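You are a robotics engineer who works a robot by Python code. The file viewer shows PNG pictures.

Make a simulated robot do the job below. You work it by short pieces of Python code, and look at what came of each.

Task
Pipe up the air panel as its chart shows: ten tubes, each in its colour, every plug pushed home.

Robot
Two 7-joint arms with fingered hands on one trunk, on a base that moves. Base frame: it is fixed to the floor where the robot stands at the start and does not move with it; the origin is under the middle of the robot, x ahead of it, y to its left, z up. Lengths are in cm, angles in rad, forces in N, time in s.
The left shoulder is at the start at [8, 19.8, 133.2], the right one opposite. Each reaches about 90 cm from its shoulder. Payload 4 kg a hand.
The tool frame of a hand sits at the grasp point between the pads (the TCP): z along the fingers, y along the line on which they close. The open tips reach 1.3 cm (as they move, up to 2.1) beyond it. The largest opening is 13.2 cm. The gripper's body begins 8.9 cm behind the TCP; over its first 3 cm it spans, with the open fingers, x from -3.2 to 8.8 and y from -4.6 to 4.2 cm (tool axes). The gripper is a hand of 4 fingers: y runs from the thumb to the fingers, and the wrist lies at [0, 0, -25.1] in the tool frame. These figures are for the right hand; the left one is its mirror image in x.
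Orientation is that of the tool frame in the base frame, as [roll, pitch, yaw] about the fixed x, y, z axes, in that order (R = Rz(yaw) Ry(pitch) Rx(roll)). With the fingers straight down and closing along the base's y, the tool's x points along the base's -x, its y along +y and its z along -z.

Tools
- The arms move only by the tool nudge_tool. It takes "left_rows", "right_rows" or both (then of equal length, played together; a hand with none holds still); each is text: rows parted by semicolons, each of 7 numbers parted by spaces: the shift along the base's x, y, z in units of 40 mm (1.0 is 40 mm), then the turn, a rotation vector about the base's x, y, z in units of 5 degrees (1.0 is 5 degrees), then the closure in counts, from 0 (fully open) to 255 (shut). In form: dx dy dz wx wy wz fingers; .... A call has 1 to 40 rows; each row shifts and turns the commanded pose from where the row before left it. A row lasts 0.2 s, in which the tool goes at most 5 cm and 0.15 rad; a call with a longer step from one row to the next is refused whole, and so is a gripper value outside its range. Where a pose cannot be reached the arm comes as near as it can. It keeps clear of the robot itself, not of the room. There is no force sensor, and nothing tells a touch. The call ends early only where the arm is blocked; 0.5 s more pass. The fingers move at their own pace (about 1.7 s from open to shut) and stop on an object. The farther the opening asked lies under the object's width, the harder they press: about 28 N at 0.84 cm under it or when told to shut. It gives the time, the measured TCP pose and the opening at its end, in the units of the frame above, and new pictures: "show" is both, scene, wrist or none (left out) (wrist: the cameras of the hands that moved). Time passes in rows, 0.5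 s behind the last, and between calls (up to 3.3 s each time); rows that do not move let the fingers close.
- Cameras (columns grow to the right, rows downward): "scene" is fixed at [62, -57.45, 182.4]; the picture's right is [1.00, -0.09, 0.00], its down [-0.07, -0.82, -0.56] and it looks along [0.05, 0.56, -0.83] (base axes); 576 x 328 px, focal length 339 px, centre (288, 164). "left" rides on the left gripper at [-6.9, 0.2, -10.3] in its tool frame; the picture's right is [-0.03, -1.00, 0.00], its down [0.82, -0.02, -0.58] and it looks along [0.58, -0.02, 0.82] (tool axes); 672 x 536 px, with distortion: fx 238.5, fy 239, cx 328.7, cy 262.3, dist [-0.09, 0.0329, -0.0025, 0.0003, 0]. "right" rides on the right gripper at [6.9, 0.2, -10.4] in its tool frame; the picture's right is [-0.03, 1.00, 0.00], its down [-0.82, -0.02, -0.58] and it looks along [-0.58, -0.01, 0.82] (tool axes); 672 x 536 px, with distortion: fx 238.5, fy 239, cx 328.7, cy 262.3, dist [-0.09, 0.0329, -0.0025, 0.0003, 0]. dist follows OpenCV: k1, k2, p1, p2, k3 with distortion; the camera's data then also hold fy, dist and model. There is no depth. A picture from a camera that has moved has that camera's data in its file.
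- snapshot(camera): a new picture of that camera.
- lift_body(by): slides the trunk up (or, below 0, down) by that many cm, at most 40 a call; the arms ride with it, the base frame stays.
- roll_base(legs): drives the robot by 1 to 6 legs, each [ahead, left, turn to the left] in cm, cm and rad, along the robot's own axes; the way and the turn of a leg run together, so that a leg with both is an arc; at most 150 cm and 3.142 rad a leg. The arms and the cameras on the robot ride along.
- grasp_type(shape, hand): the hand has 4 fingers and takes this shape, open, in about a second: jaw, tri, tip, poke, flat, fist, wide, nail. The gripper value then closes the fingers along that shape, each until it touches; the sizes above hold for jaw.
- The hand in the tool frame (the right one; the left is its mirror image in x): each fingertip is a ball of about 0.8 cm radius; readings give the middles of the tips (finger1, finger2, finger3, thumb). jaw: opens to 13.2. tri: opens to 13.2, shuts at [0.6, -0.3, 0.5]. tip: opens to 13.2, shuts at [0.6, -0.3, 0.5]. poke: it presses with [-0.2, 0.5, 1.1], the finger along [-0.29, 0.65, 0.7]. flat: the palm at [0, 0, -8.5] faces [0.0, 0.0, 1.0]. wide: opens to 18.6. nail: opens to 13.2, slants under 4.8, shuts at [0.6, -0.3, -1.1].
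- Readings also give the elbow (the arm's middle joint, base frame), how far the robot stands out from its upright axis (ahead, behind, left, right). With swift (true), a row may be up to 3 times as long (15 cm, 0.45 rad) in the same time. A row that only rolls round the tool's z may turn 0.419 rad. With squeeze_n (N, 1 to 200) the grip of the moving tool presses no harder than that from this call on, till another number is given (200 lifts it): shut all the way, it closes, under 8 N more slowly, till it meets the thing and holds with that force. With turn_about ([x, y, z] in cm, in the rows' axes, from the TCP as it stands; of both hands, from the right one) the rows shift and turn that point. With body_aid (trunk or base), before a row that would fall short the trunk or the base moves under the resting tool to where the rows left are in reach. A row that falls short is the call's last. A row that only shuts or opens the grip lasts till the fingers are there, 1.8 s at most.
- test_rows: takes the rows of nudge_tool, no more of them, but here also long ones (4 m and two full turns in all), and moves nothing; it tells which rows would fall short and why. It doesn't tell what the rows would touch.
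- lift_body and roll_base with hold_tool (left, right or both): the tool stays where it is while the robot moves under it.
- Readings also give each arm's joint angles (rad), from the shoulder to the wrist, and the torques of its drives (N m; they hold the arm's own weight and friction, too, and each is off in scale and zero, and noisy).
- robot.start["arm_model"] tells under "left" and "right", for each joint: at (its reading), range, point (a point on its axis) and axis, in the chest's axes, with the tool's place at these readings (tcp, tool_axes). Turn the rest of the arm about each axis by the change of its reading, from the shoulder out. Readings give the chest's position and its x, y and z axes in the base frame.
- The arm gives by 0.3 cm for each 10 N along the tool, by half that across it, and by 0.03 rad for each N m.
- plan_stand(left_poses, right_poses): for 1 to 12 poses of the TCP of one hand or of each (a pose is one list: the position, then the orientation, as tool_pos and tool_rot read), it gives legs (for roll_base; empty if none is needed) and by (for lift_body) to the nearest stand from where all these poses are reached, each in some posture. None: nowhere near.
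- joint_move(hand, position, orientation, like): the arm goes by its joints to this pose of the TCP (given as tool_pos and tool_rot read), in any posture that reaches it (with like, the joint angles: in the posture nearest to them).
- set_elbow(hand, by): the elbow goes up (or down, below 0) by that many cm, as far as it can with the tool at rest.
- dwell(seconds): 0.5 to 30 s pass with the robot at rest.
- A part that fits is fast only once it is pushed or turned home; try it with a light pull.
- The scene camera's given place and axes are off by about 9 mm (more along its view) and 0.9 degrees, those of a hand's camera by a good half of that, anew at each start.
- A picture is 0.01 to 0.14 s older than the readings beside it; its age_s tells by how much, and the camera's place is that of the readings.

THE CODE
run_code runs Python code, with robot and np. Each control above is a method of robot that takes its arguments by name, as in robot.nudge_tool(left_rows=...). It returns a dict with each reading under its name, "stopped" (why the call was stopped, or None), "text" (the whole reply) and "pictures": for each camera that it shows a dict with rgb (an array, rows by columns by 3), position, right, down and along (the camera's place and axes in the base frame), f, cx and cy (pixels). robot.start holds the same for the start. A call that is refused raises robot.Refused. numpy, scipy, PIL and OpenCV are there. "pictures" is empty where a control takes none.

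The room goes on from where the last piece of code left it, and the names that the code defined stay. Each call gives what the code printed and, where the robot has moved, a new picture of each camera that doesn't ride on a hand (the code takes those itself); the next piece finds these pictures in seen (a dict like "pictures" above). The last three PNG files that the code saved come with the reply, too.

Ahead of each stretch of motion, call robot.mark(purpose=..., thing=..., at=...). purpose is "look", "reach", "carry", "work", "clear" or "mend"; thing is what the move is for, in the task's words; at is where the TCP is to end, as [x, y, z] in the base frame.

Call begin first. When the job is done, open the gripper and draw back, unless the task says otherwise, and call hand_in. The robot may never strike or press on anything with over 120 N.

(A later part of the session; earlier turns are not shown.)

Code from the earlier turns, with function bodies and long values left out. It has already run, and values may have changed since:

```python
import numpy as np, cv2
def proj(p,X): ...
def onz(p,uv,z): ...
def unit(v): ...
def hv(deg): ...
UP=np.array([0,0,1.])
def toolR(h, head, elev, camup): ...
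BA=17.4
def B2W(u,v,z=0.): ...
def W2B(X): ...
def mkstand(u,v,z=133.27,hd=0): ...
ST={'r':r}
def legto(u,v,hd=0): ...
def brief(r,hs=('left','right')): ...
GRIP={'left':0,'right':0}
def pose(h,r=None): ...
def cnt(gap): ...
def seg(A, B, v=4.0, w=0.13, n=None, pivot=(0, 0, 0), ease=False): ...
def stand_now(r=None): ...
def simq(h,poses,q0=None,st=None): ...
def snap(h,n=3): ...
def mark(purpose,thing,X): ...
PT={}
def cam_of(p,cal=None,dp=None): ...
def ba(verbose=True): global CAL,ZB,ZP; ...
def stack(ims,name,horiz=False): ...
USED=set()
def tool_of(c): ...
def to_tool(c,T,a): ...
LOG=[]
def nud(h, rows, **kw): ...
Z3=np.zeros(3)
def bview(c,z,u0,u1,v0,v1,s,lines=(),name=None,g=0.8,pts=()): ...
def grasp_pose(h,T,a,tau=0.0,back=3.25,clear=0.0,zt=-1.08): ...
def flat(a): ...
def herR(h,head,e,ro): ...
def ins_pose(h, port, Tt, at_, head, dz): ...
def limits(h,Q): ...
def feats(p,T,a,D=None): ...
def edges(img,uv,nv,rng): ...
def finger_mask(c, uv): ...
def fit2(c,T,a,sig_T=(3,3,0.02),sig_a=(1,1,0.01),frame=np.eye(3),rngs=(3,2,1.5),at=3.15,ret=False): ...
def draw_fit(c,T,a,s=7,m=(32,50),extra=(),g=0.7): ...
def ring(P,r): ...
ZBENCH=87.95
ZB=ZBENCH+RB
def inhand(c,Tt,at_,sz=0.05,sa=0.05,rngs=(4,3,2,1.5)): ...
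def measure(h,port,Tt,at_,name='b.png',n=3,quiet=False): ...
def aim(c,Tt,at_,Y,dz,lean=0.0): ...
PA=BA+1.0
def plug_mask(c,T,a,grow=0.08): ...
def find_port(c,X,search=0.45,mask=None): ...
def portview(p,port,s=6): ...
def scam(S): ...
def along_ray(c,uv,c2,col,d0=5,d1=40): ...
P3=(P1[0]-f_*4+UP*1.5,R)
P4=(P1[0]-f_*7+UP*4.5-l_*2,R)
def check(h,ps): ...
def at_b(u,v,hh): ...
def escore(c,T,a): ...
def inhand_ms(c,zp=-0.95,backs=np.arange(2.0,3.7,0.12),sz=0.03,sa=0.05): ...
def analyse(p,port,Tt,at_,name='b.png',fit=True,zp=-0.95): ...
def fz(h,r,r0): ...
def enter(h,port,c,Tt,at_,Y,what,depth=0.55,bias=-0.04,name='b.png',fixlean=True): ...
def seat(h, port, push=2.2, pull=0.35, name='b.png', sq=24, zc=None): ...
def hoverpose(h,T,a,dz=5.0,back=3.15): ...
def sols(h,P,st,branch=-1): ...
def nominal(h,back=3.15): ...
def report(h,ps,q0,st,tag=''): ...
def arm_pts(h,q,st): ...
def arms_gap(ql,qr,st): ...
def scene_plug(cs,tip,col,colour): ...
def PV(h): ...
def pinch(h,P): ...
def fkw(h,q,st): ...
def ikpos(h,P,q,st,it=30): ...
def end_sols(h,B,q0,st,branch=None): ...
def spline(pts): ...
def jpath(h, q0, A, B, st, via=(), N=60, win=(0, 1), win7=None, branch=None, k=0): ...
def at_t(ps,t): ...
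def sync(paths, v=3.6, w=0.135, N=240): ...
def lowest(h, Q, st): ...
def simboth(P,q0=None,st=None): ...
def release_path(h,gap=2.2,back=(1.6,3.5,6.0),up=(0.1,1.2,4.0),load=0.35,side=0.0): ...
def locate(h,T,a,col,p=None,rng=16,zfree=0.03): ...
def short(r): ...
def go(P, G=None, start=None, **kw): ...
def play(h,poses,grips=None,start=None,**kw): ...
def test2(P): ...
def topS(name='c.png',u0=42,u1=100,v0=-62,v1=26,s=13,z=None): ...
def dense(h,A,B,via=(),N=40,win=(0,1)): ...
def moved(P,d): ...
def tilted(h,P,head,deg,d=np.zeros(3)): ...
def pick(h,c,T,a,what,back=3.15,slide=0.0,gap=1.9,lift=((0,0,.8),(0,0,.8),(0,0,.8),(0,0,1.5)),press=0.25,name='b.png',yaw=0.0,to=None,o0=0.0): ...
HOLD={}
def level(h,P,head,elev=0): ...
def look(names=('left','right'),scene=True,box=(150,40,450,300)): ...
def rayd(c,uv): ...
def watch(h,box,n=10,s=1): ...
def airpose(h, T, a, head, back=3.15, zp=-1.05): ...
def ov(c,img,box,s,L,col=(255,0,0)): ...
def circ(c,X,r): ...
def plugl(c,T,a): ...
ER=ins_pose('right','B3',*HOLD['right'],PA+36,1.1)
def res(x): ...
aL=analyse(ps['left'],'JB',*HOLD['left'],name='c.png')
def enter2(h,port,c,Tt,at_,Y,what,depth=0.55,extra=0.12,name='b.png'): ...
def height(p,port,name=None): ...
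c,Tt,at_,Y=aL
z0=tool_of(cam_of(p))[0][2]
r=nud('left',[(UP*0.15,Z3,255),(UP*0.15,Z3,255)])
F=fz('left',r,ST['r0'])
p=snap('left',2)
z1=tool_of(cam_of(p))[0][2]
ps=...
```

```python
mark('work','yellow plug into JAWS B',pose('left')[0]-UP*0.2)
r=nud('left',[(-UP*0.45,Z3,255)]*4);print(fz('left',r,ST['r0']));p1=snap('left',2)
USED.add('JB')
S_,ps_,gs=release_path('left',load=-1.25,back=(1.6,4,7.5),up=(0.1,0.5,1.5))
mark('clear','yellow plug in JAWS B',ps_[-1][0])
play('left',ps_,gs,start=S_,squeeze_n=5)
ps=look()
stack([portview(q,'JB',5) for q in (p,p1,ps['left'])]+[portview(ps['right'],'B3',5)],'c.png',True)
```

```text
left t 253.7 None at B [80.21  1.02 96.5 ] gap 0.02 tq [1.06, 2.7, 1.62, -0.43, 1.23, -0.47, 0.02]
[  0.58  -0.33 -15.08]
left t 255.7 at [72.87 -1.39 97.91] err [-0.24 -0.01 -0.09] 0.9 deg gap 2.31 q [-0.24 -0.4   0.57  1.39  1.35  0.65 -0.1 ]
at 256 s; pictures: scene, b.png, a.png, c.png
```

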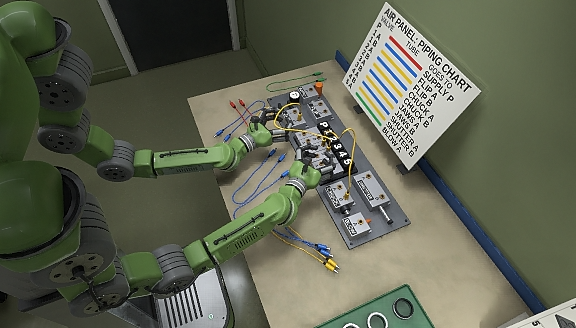

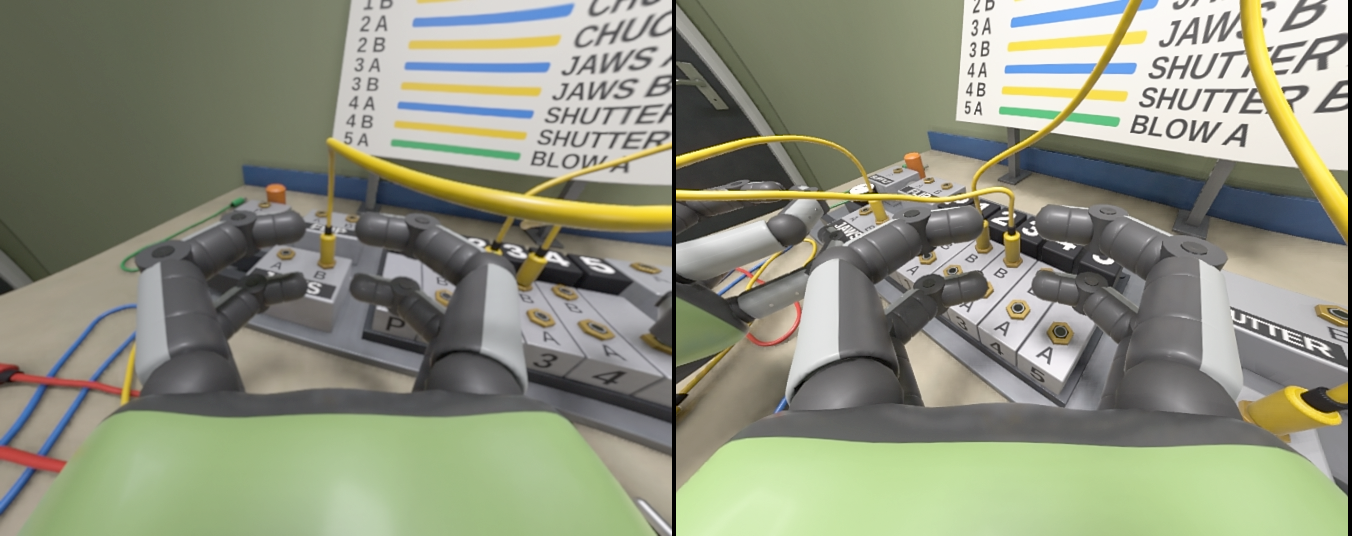

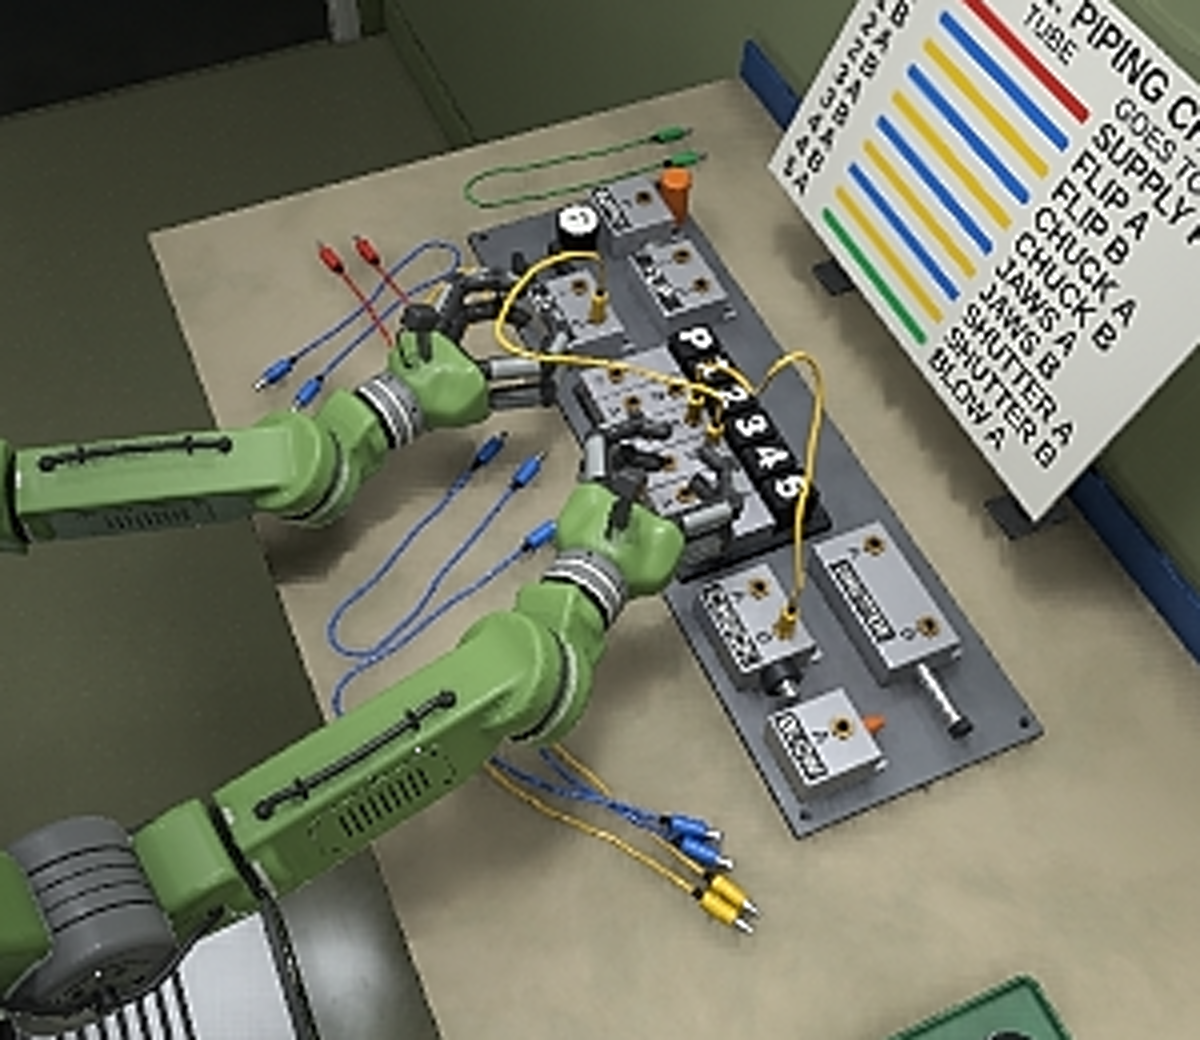

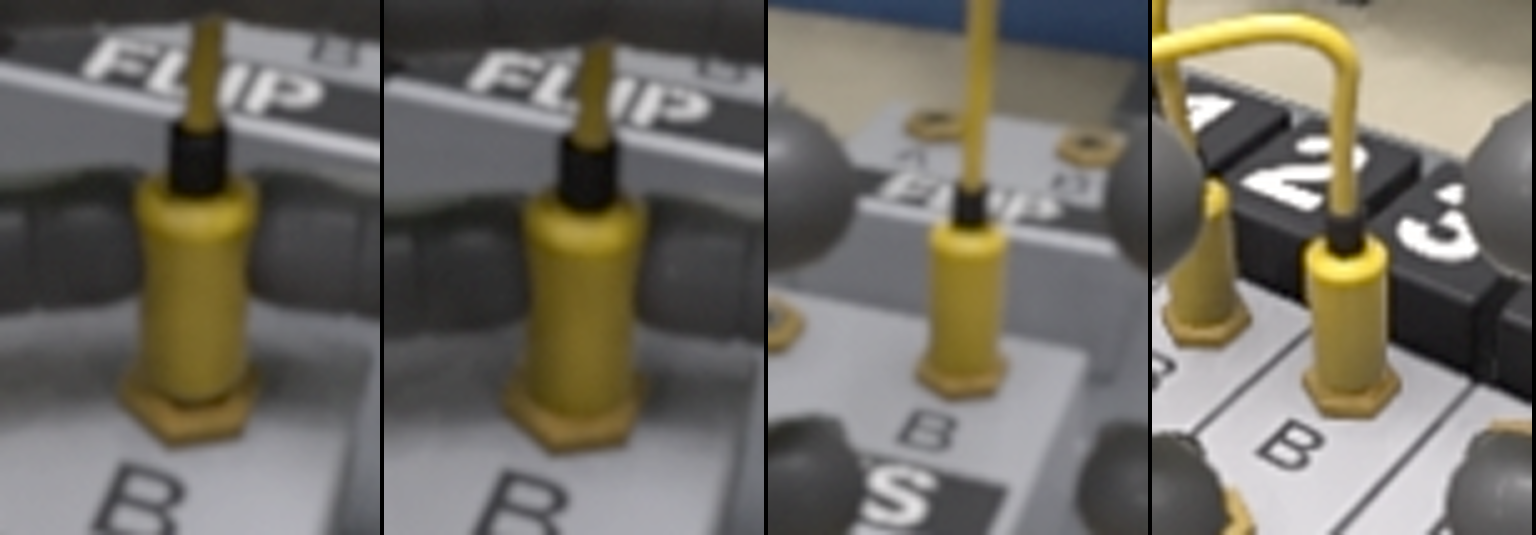

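```python
def polyd(u,pl):
    pl=np.array(pl,float);a,b=pl[:-1],pl[1:];t=np.clip(((u-a)*(b-a)).sum(1)/((b-a)**2).sum(1),0,1);return np.linalg.norm(a+(b-a)*t[:,None]-u,axis=1).min()
def trace(c1,pts,c2,pl,z0=93,z1=125):
    out=[]
    for u in pts:
        best=min(((polyd(np.array(proj(c2,X)),pl),z,X) for z in np.arange(z0,z1,.1) for X in [onz(c1,u,z)]),key=lambda q:q[0]);out.append(best[2]);print(W2B(best[2]),round(best[0],1))
    return out
sc=lambda L,box=(150,40),s=4:[(box[0]+x/s-.5,box[1]+y/s-.5) for x,y in L]
cs=scam(ps['scene']);cl=cam_of(ps['left']);cr=cam_of(ps['right'])
t1=trace(cs,sc([(600,262),(575,255),(545,262),(525,280)]),cr,[(0,160),(50,145),(100,137),(150,145),(180,165),(195,190),(200,205)])
t2=trace(cs,sc([(510,300),(503,320),(508,343),(540,357)]),cl,[(330,143),(355,162),(380,175),(440,194),(500,205),(580,211),(672,213)])
t3=trace(cs,sc([(570,360),(600,365),(650,375),(690,385),(712,393)]),cr,[(0,193),(150,195),(290,198),(320,187),(337,205)])
print(W2B(cl['position']))
```

```text
[79.12  1.43 98.9 ] 0.9
[ 76.12   0.17 102.  ] 0.2
[ 73.02  -0.78 103.2 ] 0.3
[ 70.68  -2.25 103.4 ] 1.0
[ 68.79  -3.76 103.3 ] 0.1
[ 67.5   -5.55 103.3 ] 2.3
[ 66.94  -8.09 103.5 ] 0.1
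[ 68.86  -9.99 103.1 ] 0.4
[ 71.32 -10.25 102.  ] 0.1
[ 73.66 -10.89 101.1 ] 0.5
[ 77.62 -12.08  99.5 ] 0.1
[ 80.64 -13.47  98.5 ] 0.2
[ 81.47 -15.56  99.5 ] 0.0
[ 62.11  -4.8  104.68]
at 256 s; pictures: none, as the robot has not moved
```

```python
A_=pose('left');E_=level('left',B2W(85.5,-4,107),14)
P=sync({'left':dense('left',A_,E_,via=[B2W(72.3,-3.5,100.5),B2W(74.5,-5,105),B2W(79.5,-4.8,107)])},v=2.2)
P['right']=[pose('right')]*len(P['left']);simboth(P);del P['right']
if test2(P):
    mark('work','fold the yellow tube back, clear of the free ports',E_[0])
    go(P,{'left':255})
    ps=look()
```

```text
left 10 err 0.00 end [-0.18 -0.07  0.82  1.03  1.86  0.54 -0.6 ] margin [1.57 0.69 0.77 0.99 1.   2.16 2.38] minJ6 0.54 step 0.10
    over bench, panel [6.3 8.1]
 right 10 err 0.00 end [-0.18 -0.18  0.66  1.19  1.29 -0.6   0.59] margin [1.69 0.97 1.   1.15 1.57 2.27 2.41] minJ6 0.60 step 0.01
    over bench, panel [7.4 2.4]
  arms gap min 5.3 at 3, end 6.9; plugs apart max 21.1
['every row is in reach']
left t 258.3 at [ 86.64  -3.76 108.8 ] err [ 0.17 -0.    0.  ] 0.4 deg gap 0.0 q [-0.18 -0.07  0.82  1.02  1.83  0.54 -0.58]
at 260 s; pictures: scene, b.png, a.png
```

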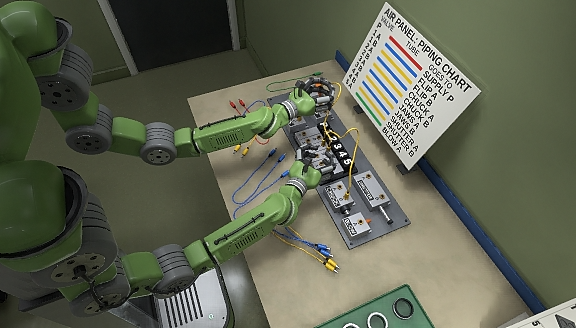

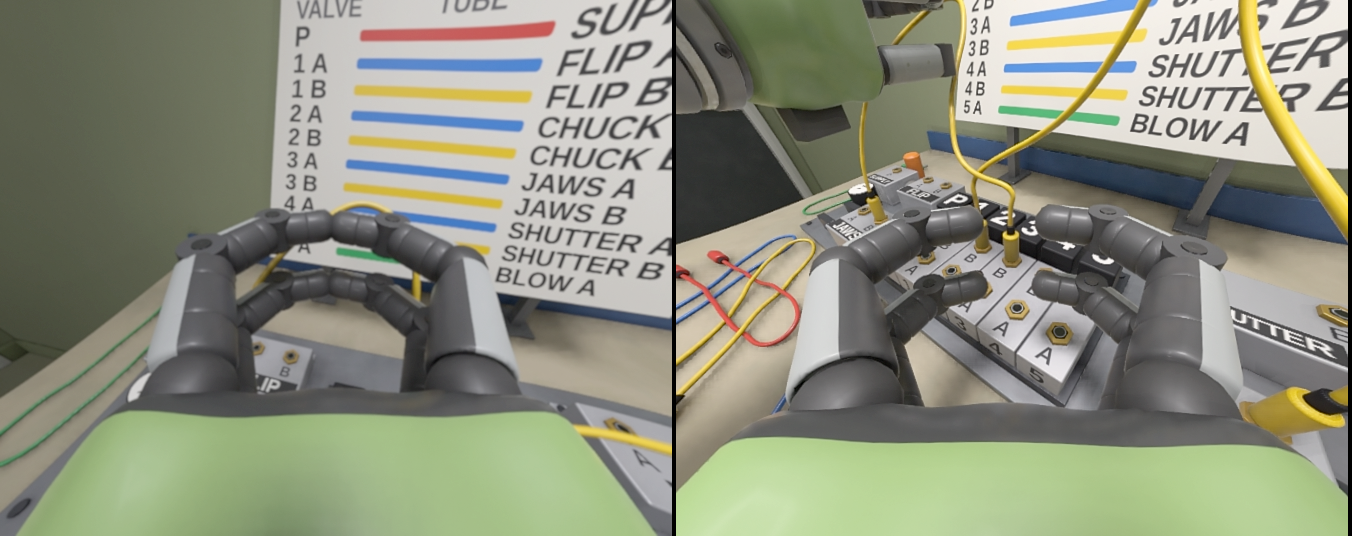

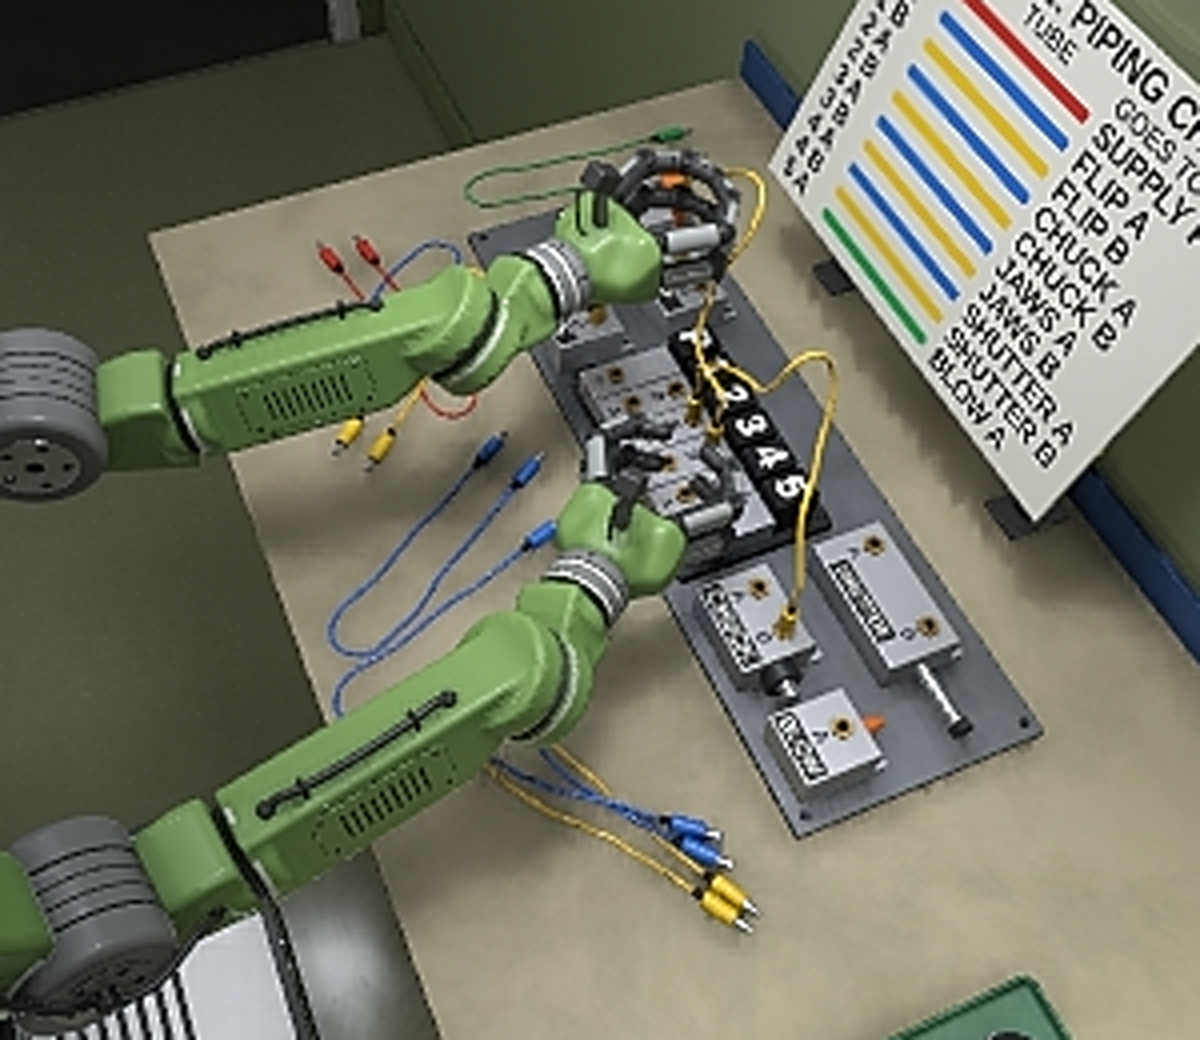

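```python
seenb=[]
for r in LOG:
    b=tuple(np.round(W2B(np.r_[r['robot x, y, heading'][:2],0])[:2],0))
    if b not in seenb: seenb.append(b)
print(seenb);print(ST['r']['text'][:1800])
cs=topS('c.png',42,84,-62,-10,20)
```

```text
[(np.float64(15.0), np.float64(-15.0)), (np.float64(17.0), np.float64(-21.0)), (np.float64(11.0), np.float64(-22.0))]
t: 258.3
left_tool_pos: [83.8, 22.32, 108.8]
left_tool_rot: [0.051, 1.566, 0.604]
left_finger_gap: 0.0
left_shape: nail
left_fingertips: [[-1.79, 0.54, -0.94], [1.77, 0.45, -0.83], [1.83, -0.6, -0.72], [-1.79, -0.58, -0.88]]
left_joint angles: [-0.18, -0.072, 0.819, 1.025, 1.831, 0.543, -0.581]
left_joint torques: [1.37, 13.55, 12.7, 7.4, -0.34, -0.6, 0.0]
left_elbow: [31.66, 5.5, 106.16]
right_tool_pos: [79.69, 4.26, 99.19]
right_tool_rot: [-2.982, -1.443, 0.793]
right_finger_gap: 2.29
right_shape: nail
right_fingertips: [[1.85, 1.91, -1.1], [-1.81, 1.89, -1.14], [-1.78, -1.95, -1.09], [1.85, -1.96, -1.16]]
right_joint angles: [-0.178, -0.194, 0.668, 1.194, 1.285, -0.602, 0.606]
right_joint torques: [-0.2, 9.7, 11.36, 6.8, 0.62, 0.52, -0.03]
right_elbow: [37.85, -30.65, 102.87]
left joints allow a turn about the tool's z of: [3.142, -3.84]
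trunk travel left (down, up): [-74.1, 9.9]
robot x, y, heading: [17.3, -17.43, 0.309]
stands out: [75.9, 27.5, 27.7, 27.6]
chest position: [17.66, -17.49, 132.85]
chest axes: [[0.9535, 0.3015, -0.002], [-0.3015, 0.9535, -0.0001], [0.0019, 0.0007, 1.0]]
at 262 s; pictures: c.png
```

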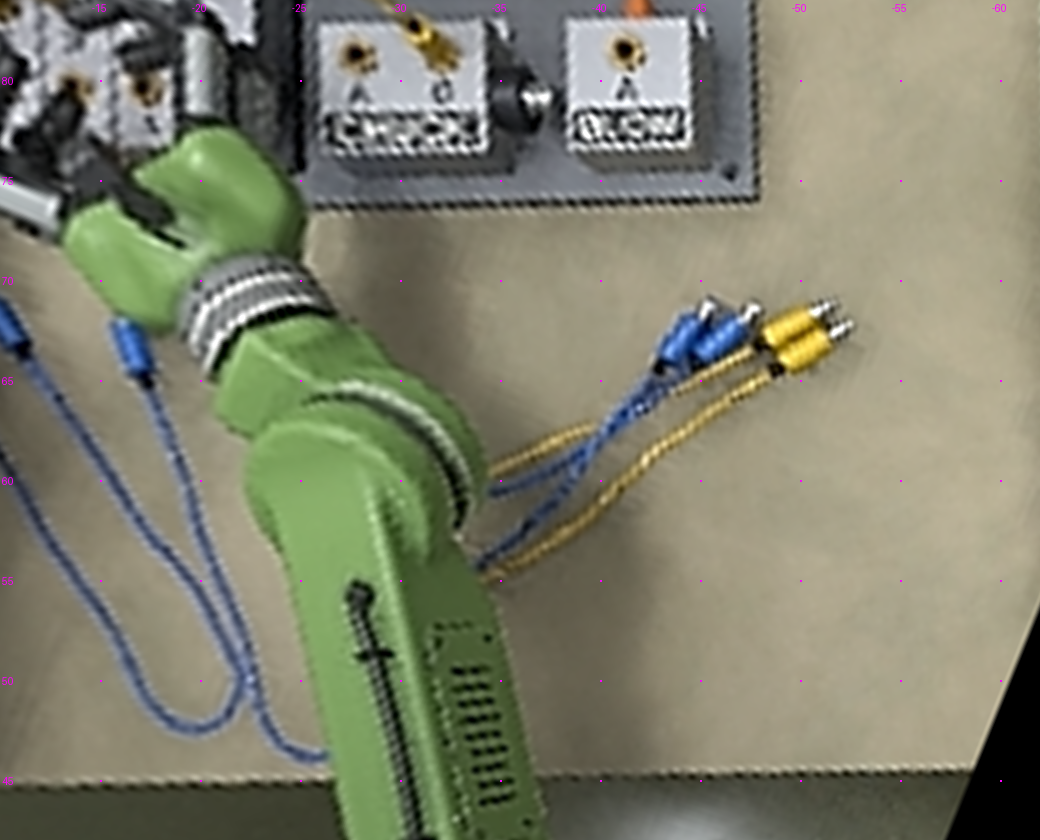

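```python
pr=snap('right',3);c=cam_of(pr)
T,a,rr=fit2(c,PT['B3']-UP*1.1,-UP,sig_T=(.4,.4,.02),sig_a=(.01,.01,.01));print(W2B(T-PT['B3']),rr)
A_=tool_of(c);R=A_[1];f_=flat(R[:,2]);G=(T+UP*3.15-R@np.array([-1.8,0,-1.05]),R)
pr_=dense('right',A_,G,via=[pinch('right',G)-f_*2.5+UP*.3])
EL=level('left',B2W(65,-3,108),16)
P=sync({'right':pr_,'left':dense('left',pose('left'),EL,via=[B2W(76,-4.5,108)])},v=3.0)
P['right'].insert(-1,(0.35*P['right'][-2][0]+.65*G[0],R));P['left'].append(P['left'][-1])
simboth(P)
if test2(P):
    mark('reach','yellow plug in 3B',G[0])
    go(P,{'left':cnt(2.6)},start={'right':A_});ST['r0']=ST['r']
    p=snap('right',2);c=cam_of(p);T2,a2,rr=fit2(c,T,-UP,sig_T=(.4,.4,.02),sig_a=(.01,.01,.01));print(to_tool(c,T2,a2))
    draw_fit(c,T2,a2,s=5,m=(60,66)).save('b.png')
```

```text
[-0.08 -0.07 -1.1 ] [-0.59 -0.07  0.26  0.55 -0.44 -0.11]
 right 8 err 0.01 end [-0.24  0.13  0.44  0.97  1.42 -0.48  0.38] margin [1.63 1.01 0.9  0.94 1.44 2.29 2.45] minJ6 0.48 step 0.05
    over bench, panel [ 5. -0.]
 left 8 err 0.00 end [-0.33 -0.85  0.99  1.69  1.73  0.75 -0.62] margin [1.54 0.3  0.65 0.88 1.01 2.11 2.32] minJ6 0.58 step 0.12
    over bench, panel [13.4 11.2]
  arms gap min 7.3 at 0, end 13.6; plugs apart max 25.2
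['every row is in reach']
right t 269.1 at [ 82.78 -15.51  96.76] err [-0.15  0.16  0.11] 0.0 deg gap 2.26 q [-0.25  0.12  0.46  0.98  1.4  -0.48  0.4 ]
left t 269.1 at [ 65.85  -2.64 110.02] err [-0.11  0.08  0.22] 0.2 deg gap 2.5 q [-0.32 -0.87  1.    1.7   1.73  0.75 -0.62]
(array([-5.03,  0.21, -0.47]), array([-0.99,  0.02,  0.12]))
at 269 s; pictures: scene, b.png
```

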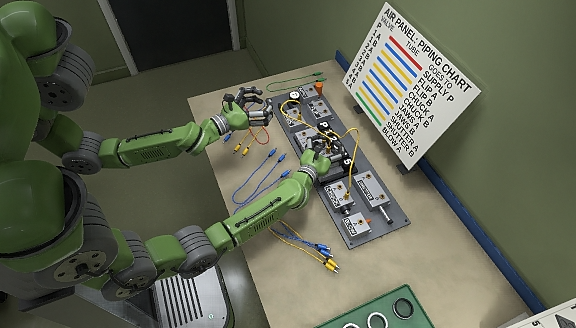

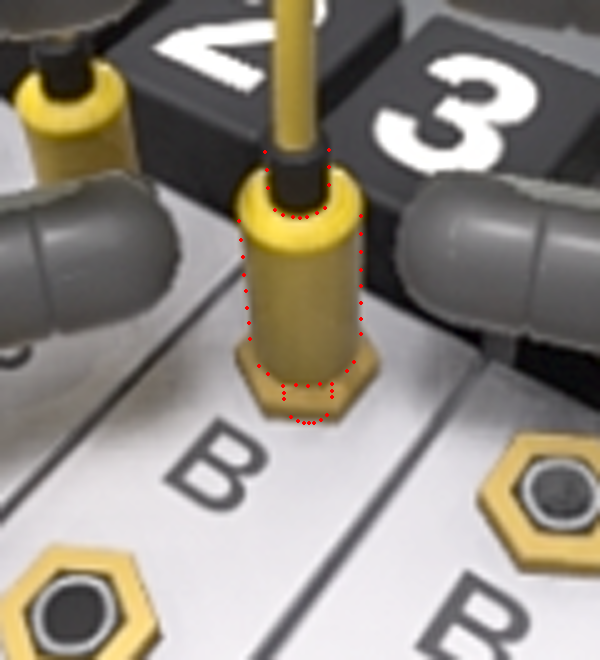

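```python
X,R=tool_of(c);d=R@np.array([0,0.15,0.2]);d[2]=0
mark('work','yellow plug into 3B',X-UP*.1)
r=nud('right',[(d,Z3,GRIP['right']),(Z3,Z3,255),(Z3,Z3,255)]+[(-UP*.39,Z3,255)]*4,squeeze_n=24);print(fz('right',r,ST['r0']));p1=snap('right',2)
S_,ps_,gs=release_path('right',load=-1.3,back=(1.6,4,7.5),up=(0.1,0.8,3))
mark('clear','yellow plug in 3B',ps_[-1][0])
play('right',ps_,gs,start=S_,squeeze_n=5)
ps=look()
stack([portview(q,'B3',5) for q in (p,p1,ps['right'])]+[portview(ps['left'],'JB',5)],'c.png',True)
```

```text
right t 272.1 None at B [ 83.13 -15.62  96.53] gap 0.35 tq [0.09, 1.42, 0.19, -2.84, -1.09, -0.56, 0.2]
[  3.58   0.95 -19.18]
right t 274.4 at [ 77.23 -20.39  99.1 ] err [ 0.07 -0.25 -0.43] 0.8 deg gap 2.23 q [-0.16 -0.21  0.7   1.16  1.31 -0.61  0.58]
at 274 s; pictures: scene, b.png, a.png, c.png
```

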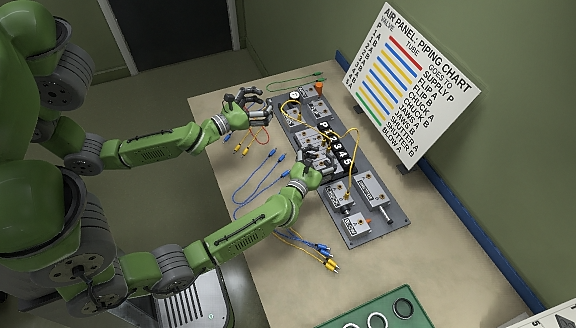

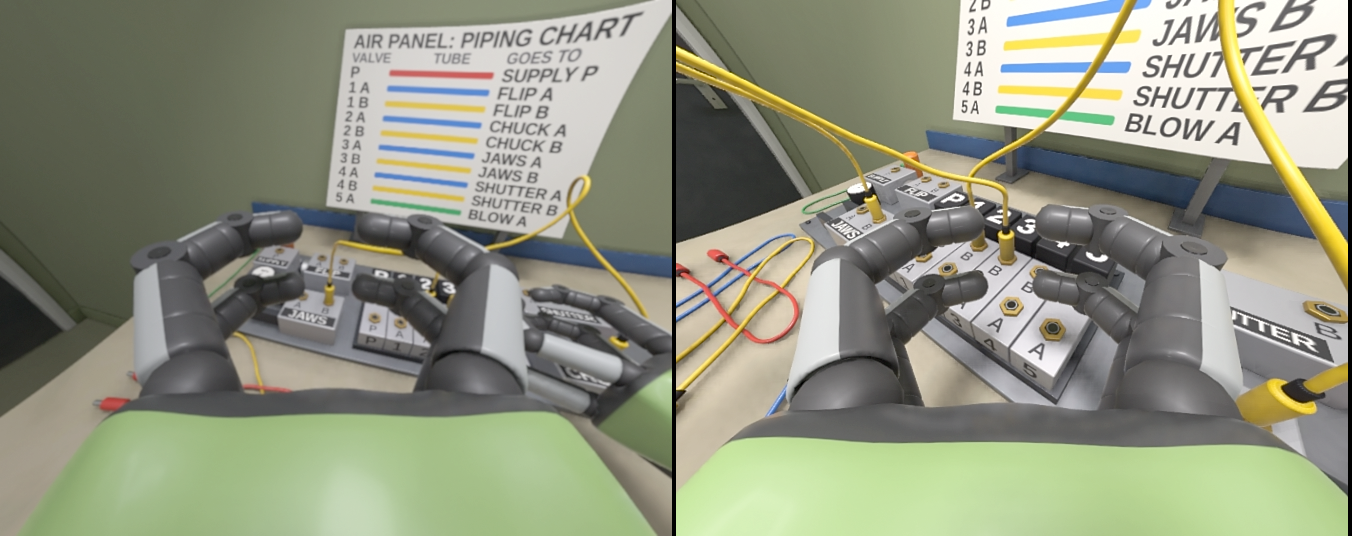

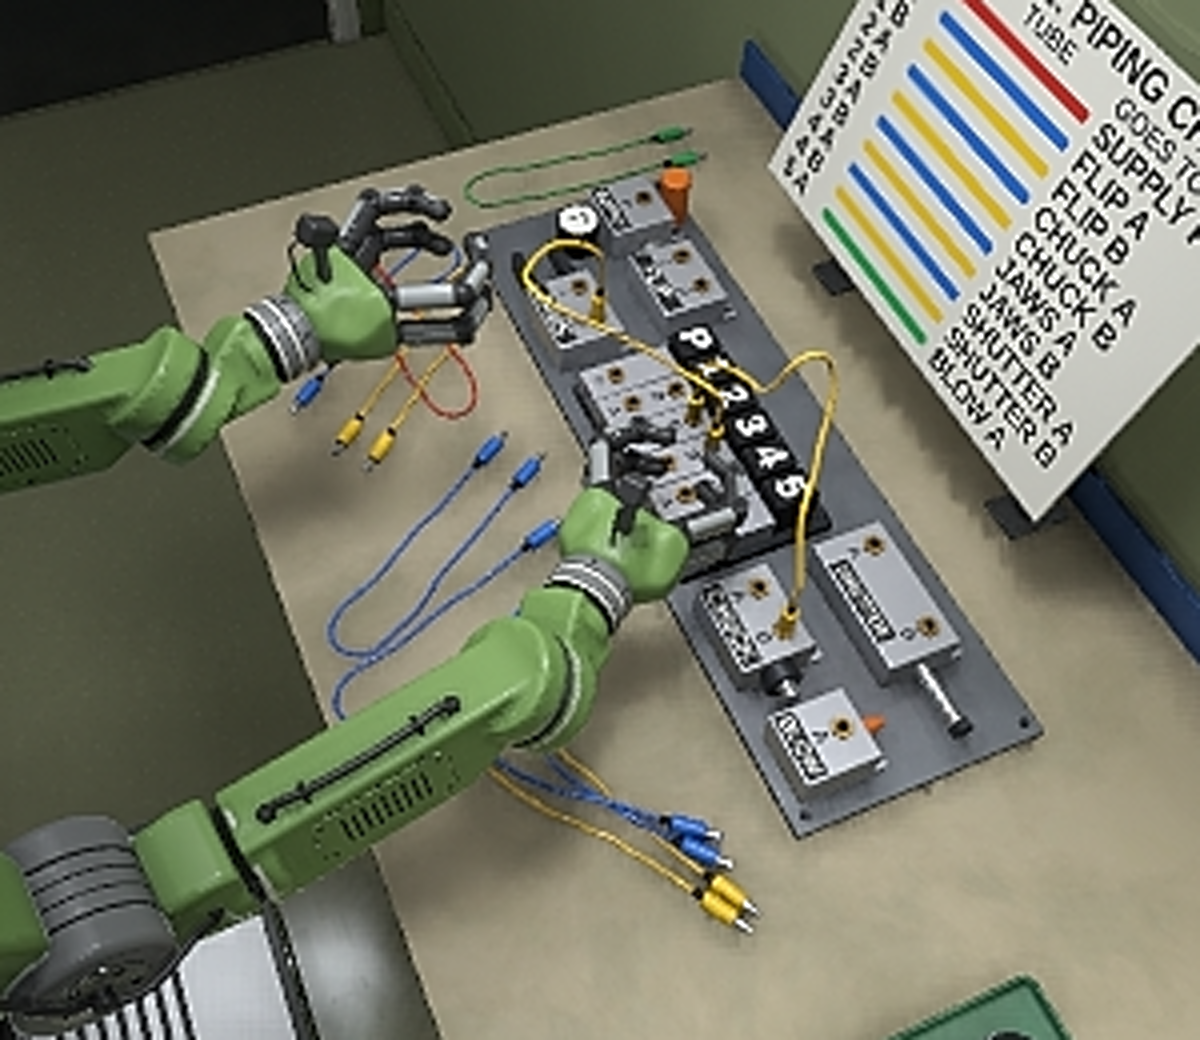

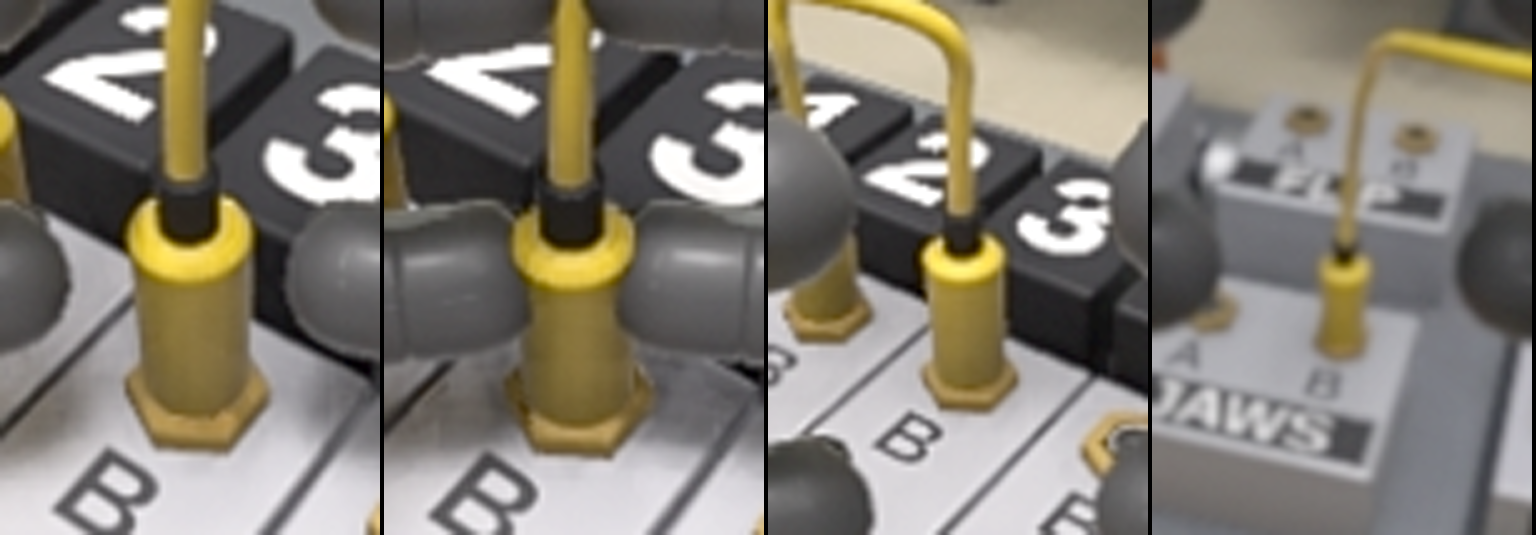

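```python
st=stand_now();st2=mkstand(16,-40);shift=B2W(16,-40)-np.r_[ST['r']['robot x, y, heading'][:2],0];print(W2B(shift))
def tubepose(h,u,v,head,dz=0):
    R=toolR(h,BA+head,90,False);return B2W(u,v,ZBENCH+0.8-1.08+dz),R
H=tubepose('right',60.2,-41,-52,5.5);H0=(H[0]-shift,H[1])
qs={h:np.array(ST['r'][h+'_joint angles']) for h in ('left','right')}
pr_=jpath('right',qs['right'],pose('right'),H0,st,via=[B2W(70,-24,101),B2W(62,-25,100)],win=(0.05,.95))
P=sync({'right':pr_});P['left']=[pose('left')]*len(P['right']);simboth(P);del P['left'];test2(P)
# postures afterwards, from the new stand
qr=simq('right',P['right'])[0][-1];ql=qs['left']
Tp=B2W(61,-54,ZB);G=grasp_pose('right',Tp,hv(BA-75),back=3.15);qr=simq('right',seg(H,G),qr,st2)[0][-1];print(qr)
L0=moved(pose('left'),shift)
for el,hd in ((45,75),(35,65),(55,80)):
    HR=level('right',B2W(70,-38,138),hd,el);HL=level('left',B2W(64,-35,101),15)
    P3=sync({'right':jpath('right',qr,G,HR,st2,via=[B2W(61,-47,102),B2W(66,-40,118)],win=(.1,.9)),'left':dense('left',L0,HL,win=(0,1),via=[pinch('left',L0)+B2W(-1,-2,0)])})
    print(el,hd,len(P3['left']));simboth(P3,{'left':ql,'right':qr},st2)
q2={h:simq(h,P3[h],{'left':ql,'right':qr}[h],st2)[0][-1] for h in P3}
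ER=ins_pose('right','SB',*nominal('right'),PA+55,-1.2);EL=ins_pose('left','B4',*nominal('left'),PA+35,-1.2)
P4=sync({'right':jpath('right',q2['right'],HR,ER,st2,via=[B2W(80,-44,118)]),'left':dense('left',HL,EL,via=[B2W(72,-27,100)])});simboth(P4,q2,st2)
```

```text
[  4.71 -18.2    0.  ]
 right 16 err 0.00 end [-0.48 -0.29  1.23  1.02  1.05 -2.59  0.88] margin [1.39 0.74 0.4  0.99 1.56 0.28 2.11] minJ6 0.74 step 0.20
    over bench, panel [5.2 5.1]
 left 16 err 0.00 end [-0.32 -0.81  0.92  1.74  1.75  0.75 -0.65] margin [1.55 0.34 0.74 0.82 1.11 2.11 2.35] minJ6 0.75 step 0.00
    over bench, panel [16.5 99. ]
  arms gap min 5.6 at 15, end 5.6; plugs apart max 26.9
['every row is in reach']
[-0.29 -0.39  1.09  1.17  0.9  -2.38  0.92]
45 75 16
 right 16 err 0.01 end [-0.15  0.7   1.54  0.28  1.89 -2.64  2.05] margin [1.56 0.6  0.   0.25 0.98 0.22 0.96] minJ6 2.42 step 0.15
    over bench, panel [ 2.9 36.8]
 left 16 err 0.00 end [-0.9  -0.62  0.75  1.53  1.23  1.37 -0.49] margin [0.97 0.35 0.76 0.82 1.16 1.49 2.37] minJ6 0.80 step 0.05
    over bench, panel [ 9.5 99. ]
  arms gap min 3.4 at 7, end 14.2; plugs apart max 37.6
35 65 16
 right 16 err 0.01 end [-0.12  0.42  1.61  0.6   1.69 -2.36  2.  ] margin [1.56 0.56 0.   0.56 1.17 0.45 1.  ] minJ6 2.32 step 0.14
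    over bench, panel [ 2.9 39.2]
 left 16 err 0.00 end [-0.9  -0.62  0.75  1.53  1.23  1.37 -0.49] margin [0.97 0.35 0.76 0.82 1.16 1.49 2.37] minJ6 0.80 step 0.05
    over bench, panel [ 9.5 99. ]
  arms gap min 3.4 at 7, end 14.4; plugs apart max 37.6
Traceback (most recent call last):
  File "code136", line 14, in <module>
    P3=sync({'right':jpath('right',qr,G,HR,st2,via=[B2W(61,-47,102),B2W(66,-40,118)],win=(.1,.9)),'left':dense('left',L0,HL,win=(0,1),via=[pinch('left',L0)+B2W(-1,-2,0)])})
                     ~~~~~^^^^^^^^^^^^^^^^^^^^^^^^^^^^^^^^^^^^^^^^^^^^^^^^^^^^^^^^^^^^^^^^^^^^^^^
IndexError: list index out of range
at 274 s; pictures: scene
```

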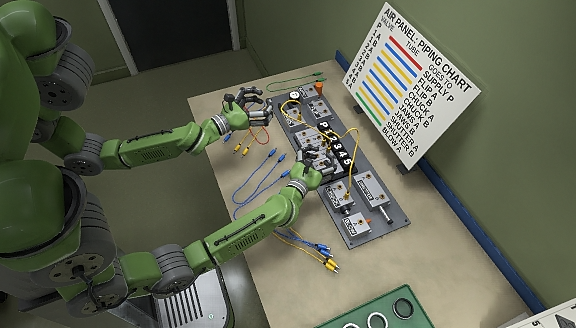

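```python
for el,hd in ((35,50),(30,60),(40,40)):
    HR=level('right',B2W(69,-39,133),hd,el);HL=level('left',B2W(64,-36,97),10)
    P3=sync({'right':jpath('right',qr,G,HR,st2,via=[B2W(61,-47,102),B2W(66,-41,118)],win=(.1,.9)),'left':dense('left',L0,HL,win=(0,1),via=[pinch('left',L0)+B2W(-1,-2,0)])})
    print(el,hd,len(P3['left']));simboth(P3,{'left':ql,'right':qr},st2)
    q2={h:simq(h,P3[h],{'left':ql,'right':qr}[h],st2)[0][-1] for h in P3}
    ER=ins_pose('right','SB',*nominal('right'),PA+55,-1.2);EL=ins_pose('left','B4',*nominal('left'),PA+35,-1.2)
    P4=sync({'right':jpath('right',q2['right'],HR,ER,st2,via=[B2W(80,-44,118)]),'left':dense('left',HL,EL,via=[B2W(72,-27,100)])});simboth(P4,q2,st2)
```

```text
35 50 14
 right 14 err 0.02 end [-0.19  0.06  1.65  0.98  1.39 -2.28  2.11] margin [1.56 0.55 0.   0.94 1.47 0.46 0.89] minJ6 2.27 step 0.12
    over bench, panel [ 3. 99.]
 left 14 err 0.00 end [-0.88 -0.59  0.66  1.49  1.22  1.25 -0.33] margin [0.98 0.35 0.76 0.81 1.17 1.62 2.37] minJ6 0.81 step 0.06
    over bench, panel [ 5.5 99. ]
  arms gap min 3.1 at 6, end 17.2; plugs apart max 36.5
Traceback (most recent call last):
  File "code137", line 7, in <module>
    P4=sync({'right':jpath('right',q2['right'],HR,ER,st2,via=[B2W(80,-44,118)]),'left':dense('left',HL,EL,via=[B2W(72,-27,100)])});simboth(P4,q2,st2)
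                     ~~~~~^^^^^^^^^^^^^^^^^^^^^^^^^^^^^^^^^^^^^^^^^^^^^^^^^^^^^
IndexError: list index out of range
at 274 s; pictures: none, as the robot has not moved
```

```python
for z in (133,129,125):
  for (u,v) in ((16,-40),(17.3,-40),(17.3,-45)):
    s_=mkstand(u,v,z);o=[]
    for hd in (35,45,55):
        ER=ins_pose('right','SB',*nominal('right'),PA+hd,-1.2);e=end_sols('right',ER,np.array([0,.3,.5,.6,1.4,-.8,.3]),s_,-1)
        o.append((hd,None if not e else np.round(e[0],2).tolist()))
    e=end_sols('right',level('right',B2W(69,-39,133),45,30),np.array([-.2,0,1.5,1,1.3,-2.2,2]),s_,-1)
    print(z,u,v,o,'| high',None if not e else np.round(e[0],2).tolist())
```

```text
133 16 -40 [(35, [-0.17, 0.32, 0.28, 0.82, 2.03, -0.56, -0.21]), (45, [-0.09, 0.42, 0.31, 0.59, 2.07, -0.86, -0.14]), (55, [-0.04, 0.75, -0.07, 0.55, 2.12, -1.15, -0.09])] | high [-0.21, 0.1, 1.4, 1.32, 1.35, -2.3, 2.24]
133 17.3 -40 [(35, [-0.17, 0.24, 0.33, 0.86, 1.99, -0.55, -0.17]), (45, [-0.1, 0.33, 0.38, 0.64, 2.04, -0.85, -0.1]), (55, [-0.04, 0.6, 0.09, 0.61, 2.07, -1.13, -0.03])] | high [-0.22, 0.08, 1.4, 1.38, 1.38, -2.35, 2.29]
133 17.3 -45 [(35, [-0.28, 0.35, 0.18, 0.9, 2.04, -0.44, -0.28]), (45, [-0.2, 0.4, 0.29, 0.67, 2.07, -0.74, -0.18]), (55, [-0.14, 0.6, 0.21, 0.43, 2.14, -1.04, -0.16])] | high [-0.37, 0.1, 1.41, 1.31, 1.17, -2.25, 2.25]
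129 16 -40 [(35, [-0.17, 0.21, 0.46, 0.85, 1.8, -0.54, 0.03]), (45, [-0.09, 0.45, 0.1, 0.98, 1.83, -0.83, 0.16]), (55, [-0.04, 0.51, 0.55, 0.21, 2.1, -1.14, -0.06])] | high [-0.21, 0.25, 1.42, 1.22, 1.43, -2.4, 2.34]
129 17.3 -40 [(35, [-0.17, 0.15, 0.51, 0.89, 1.77, -0.53, 0.07]), (45, [-0.1, 0.31, 0.32, 0.9, 1.83, -0.82, 0.15]), (55, [-0.04, 0.4, 0.67, 0.23, 2.08, -1.13, -0.03])] | high [-0.22, 0.19, 1.48, 1.22, 1.43, -2.41, 2.36]
129 17.3 -45 [(35, [-0.28, 0.23, 0.39, 0.92, 1.75, -0.41, 0.02]), (45, [-0.2, 0.29, 0.47, 0.72, 1.89, -0.71, 0.02]), (55, [-0.14, 0.55, 0.1, 0.82, 1.93, -0.99, 0.12])] | high [-0.37, 0.24, 1.45, 1.18, 1.23, -2.33, 2.32]
125 16 -40 [(35, [-0.17, 0.18, 0.5, 0.97, 1.54, -0.54, 0.32]), (45, [-0.09, 0.3, 0.43, 0.89, 1.73, -0.83, 0.29]), (55, [-0.04, 0.4, 0.78, 0.18, 2.02, -1.12, 0.05])] | high [-0.21, 0.38, 1.49, 1.05, 1.46, -2.44, 2.38]
125 17.3 -40 [(35, [-0.17, 0.11, 0.56, 0.99, 1.52, -0.54, 0.35]), (45, [-0.1, 0.23, 0.47, 0.93, 1.71, -0.82, 0.32]), (55, [-0.04, 0.31, 0.86, 0.22, 2.0, -1.11, 0.08])] | high [-0.22, 0.34, 1.53, 1.07, 1.48, -2.48, 2.42]
125 17.3 -45 [(35, [-0.28, 0.19, 0.45, 1.02, 1.42, -0.42, 0.38]), (45, [-0.2, 0.18, 0.73, 0.63, 1.79, -0.7, 0.14]), (55, [-0.14, 0.36, 0.55, 0.61, 1.88, -0.98, 0.19])] | high [-0.37, 0.37, 1.52, 1.01, 1.26, -2.38, 2.36]
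at 274 s; pictures: none, as the robot has not moved
```

```python
st2=mkstand(17.1,-40);shift=B2W(17.1,-40)-np.r_[ST['r']['robot x, y, heading'][:2],0]
H=tubepose('right',60.2,-41,-52,6);H0=(H[0]-shift,H[1])
P=sync({'right':jpath('right',qs['right'],pose('right'),H0,st,via=[B2W(70,-24,101),B2W(61,-25,100)],win=(0.05,.95))},w=0.125)
if test2(P):
    mark('reach','yellow tube for 4B to SHUTTER B',H[0])
    go(P,{'right':cnt(1.3)})
    r=robot.roll_base(legs=[legto(17.1,-40)]);brief(r)
    ps=look();cr=cam_of(ps['right']);bview(cr,ZBENCH+.3,52,74,-56,-32,36,name='c.png')
```

```text
['every row is in reach']
right t 279.0 at [ 54.13 -22.46  94.01] err [-0.25  0.35  0.34] 0.4 deg gap 1.23 q [-0.5  -0.35  1.32  1.    1.07 -2.6   0.91]
t 281.1 stopped None base [28.38, -33.0, 0.291] chest z 132.83
left B [ 71.94 -20.94 109.92] rot [-0.656, 1.57, -0.083] gap 2.5 q [-0.32 -0.82  0.92  1.74  1.75  0.76 -0.66]
right B [ 60.02 -40.78  93.93] rot [3.14, -0.008, 2.528] gap 1.23 q [-0.5  -0.35  1.32  1.    1.07 -2.6   0.9 ]
at 281 s; pictures: scene, b.png, a.png, c.png
```

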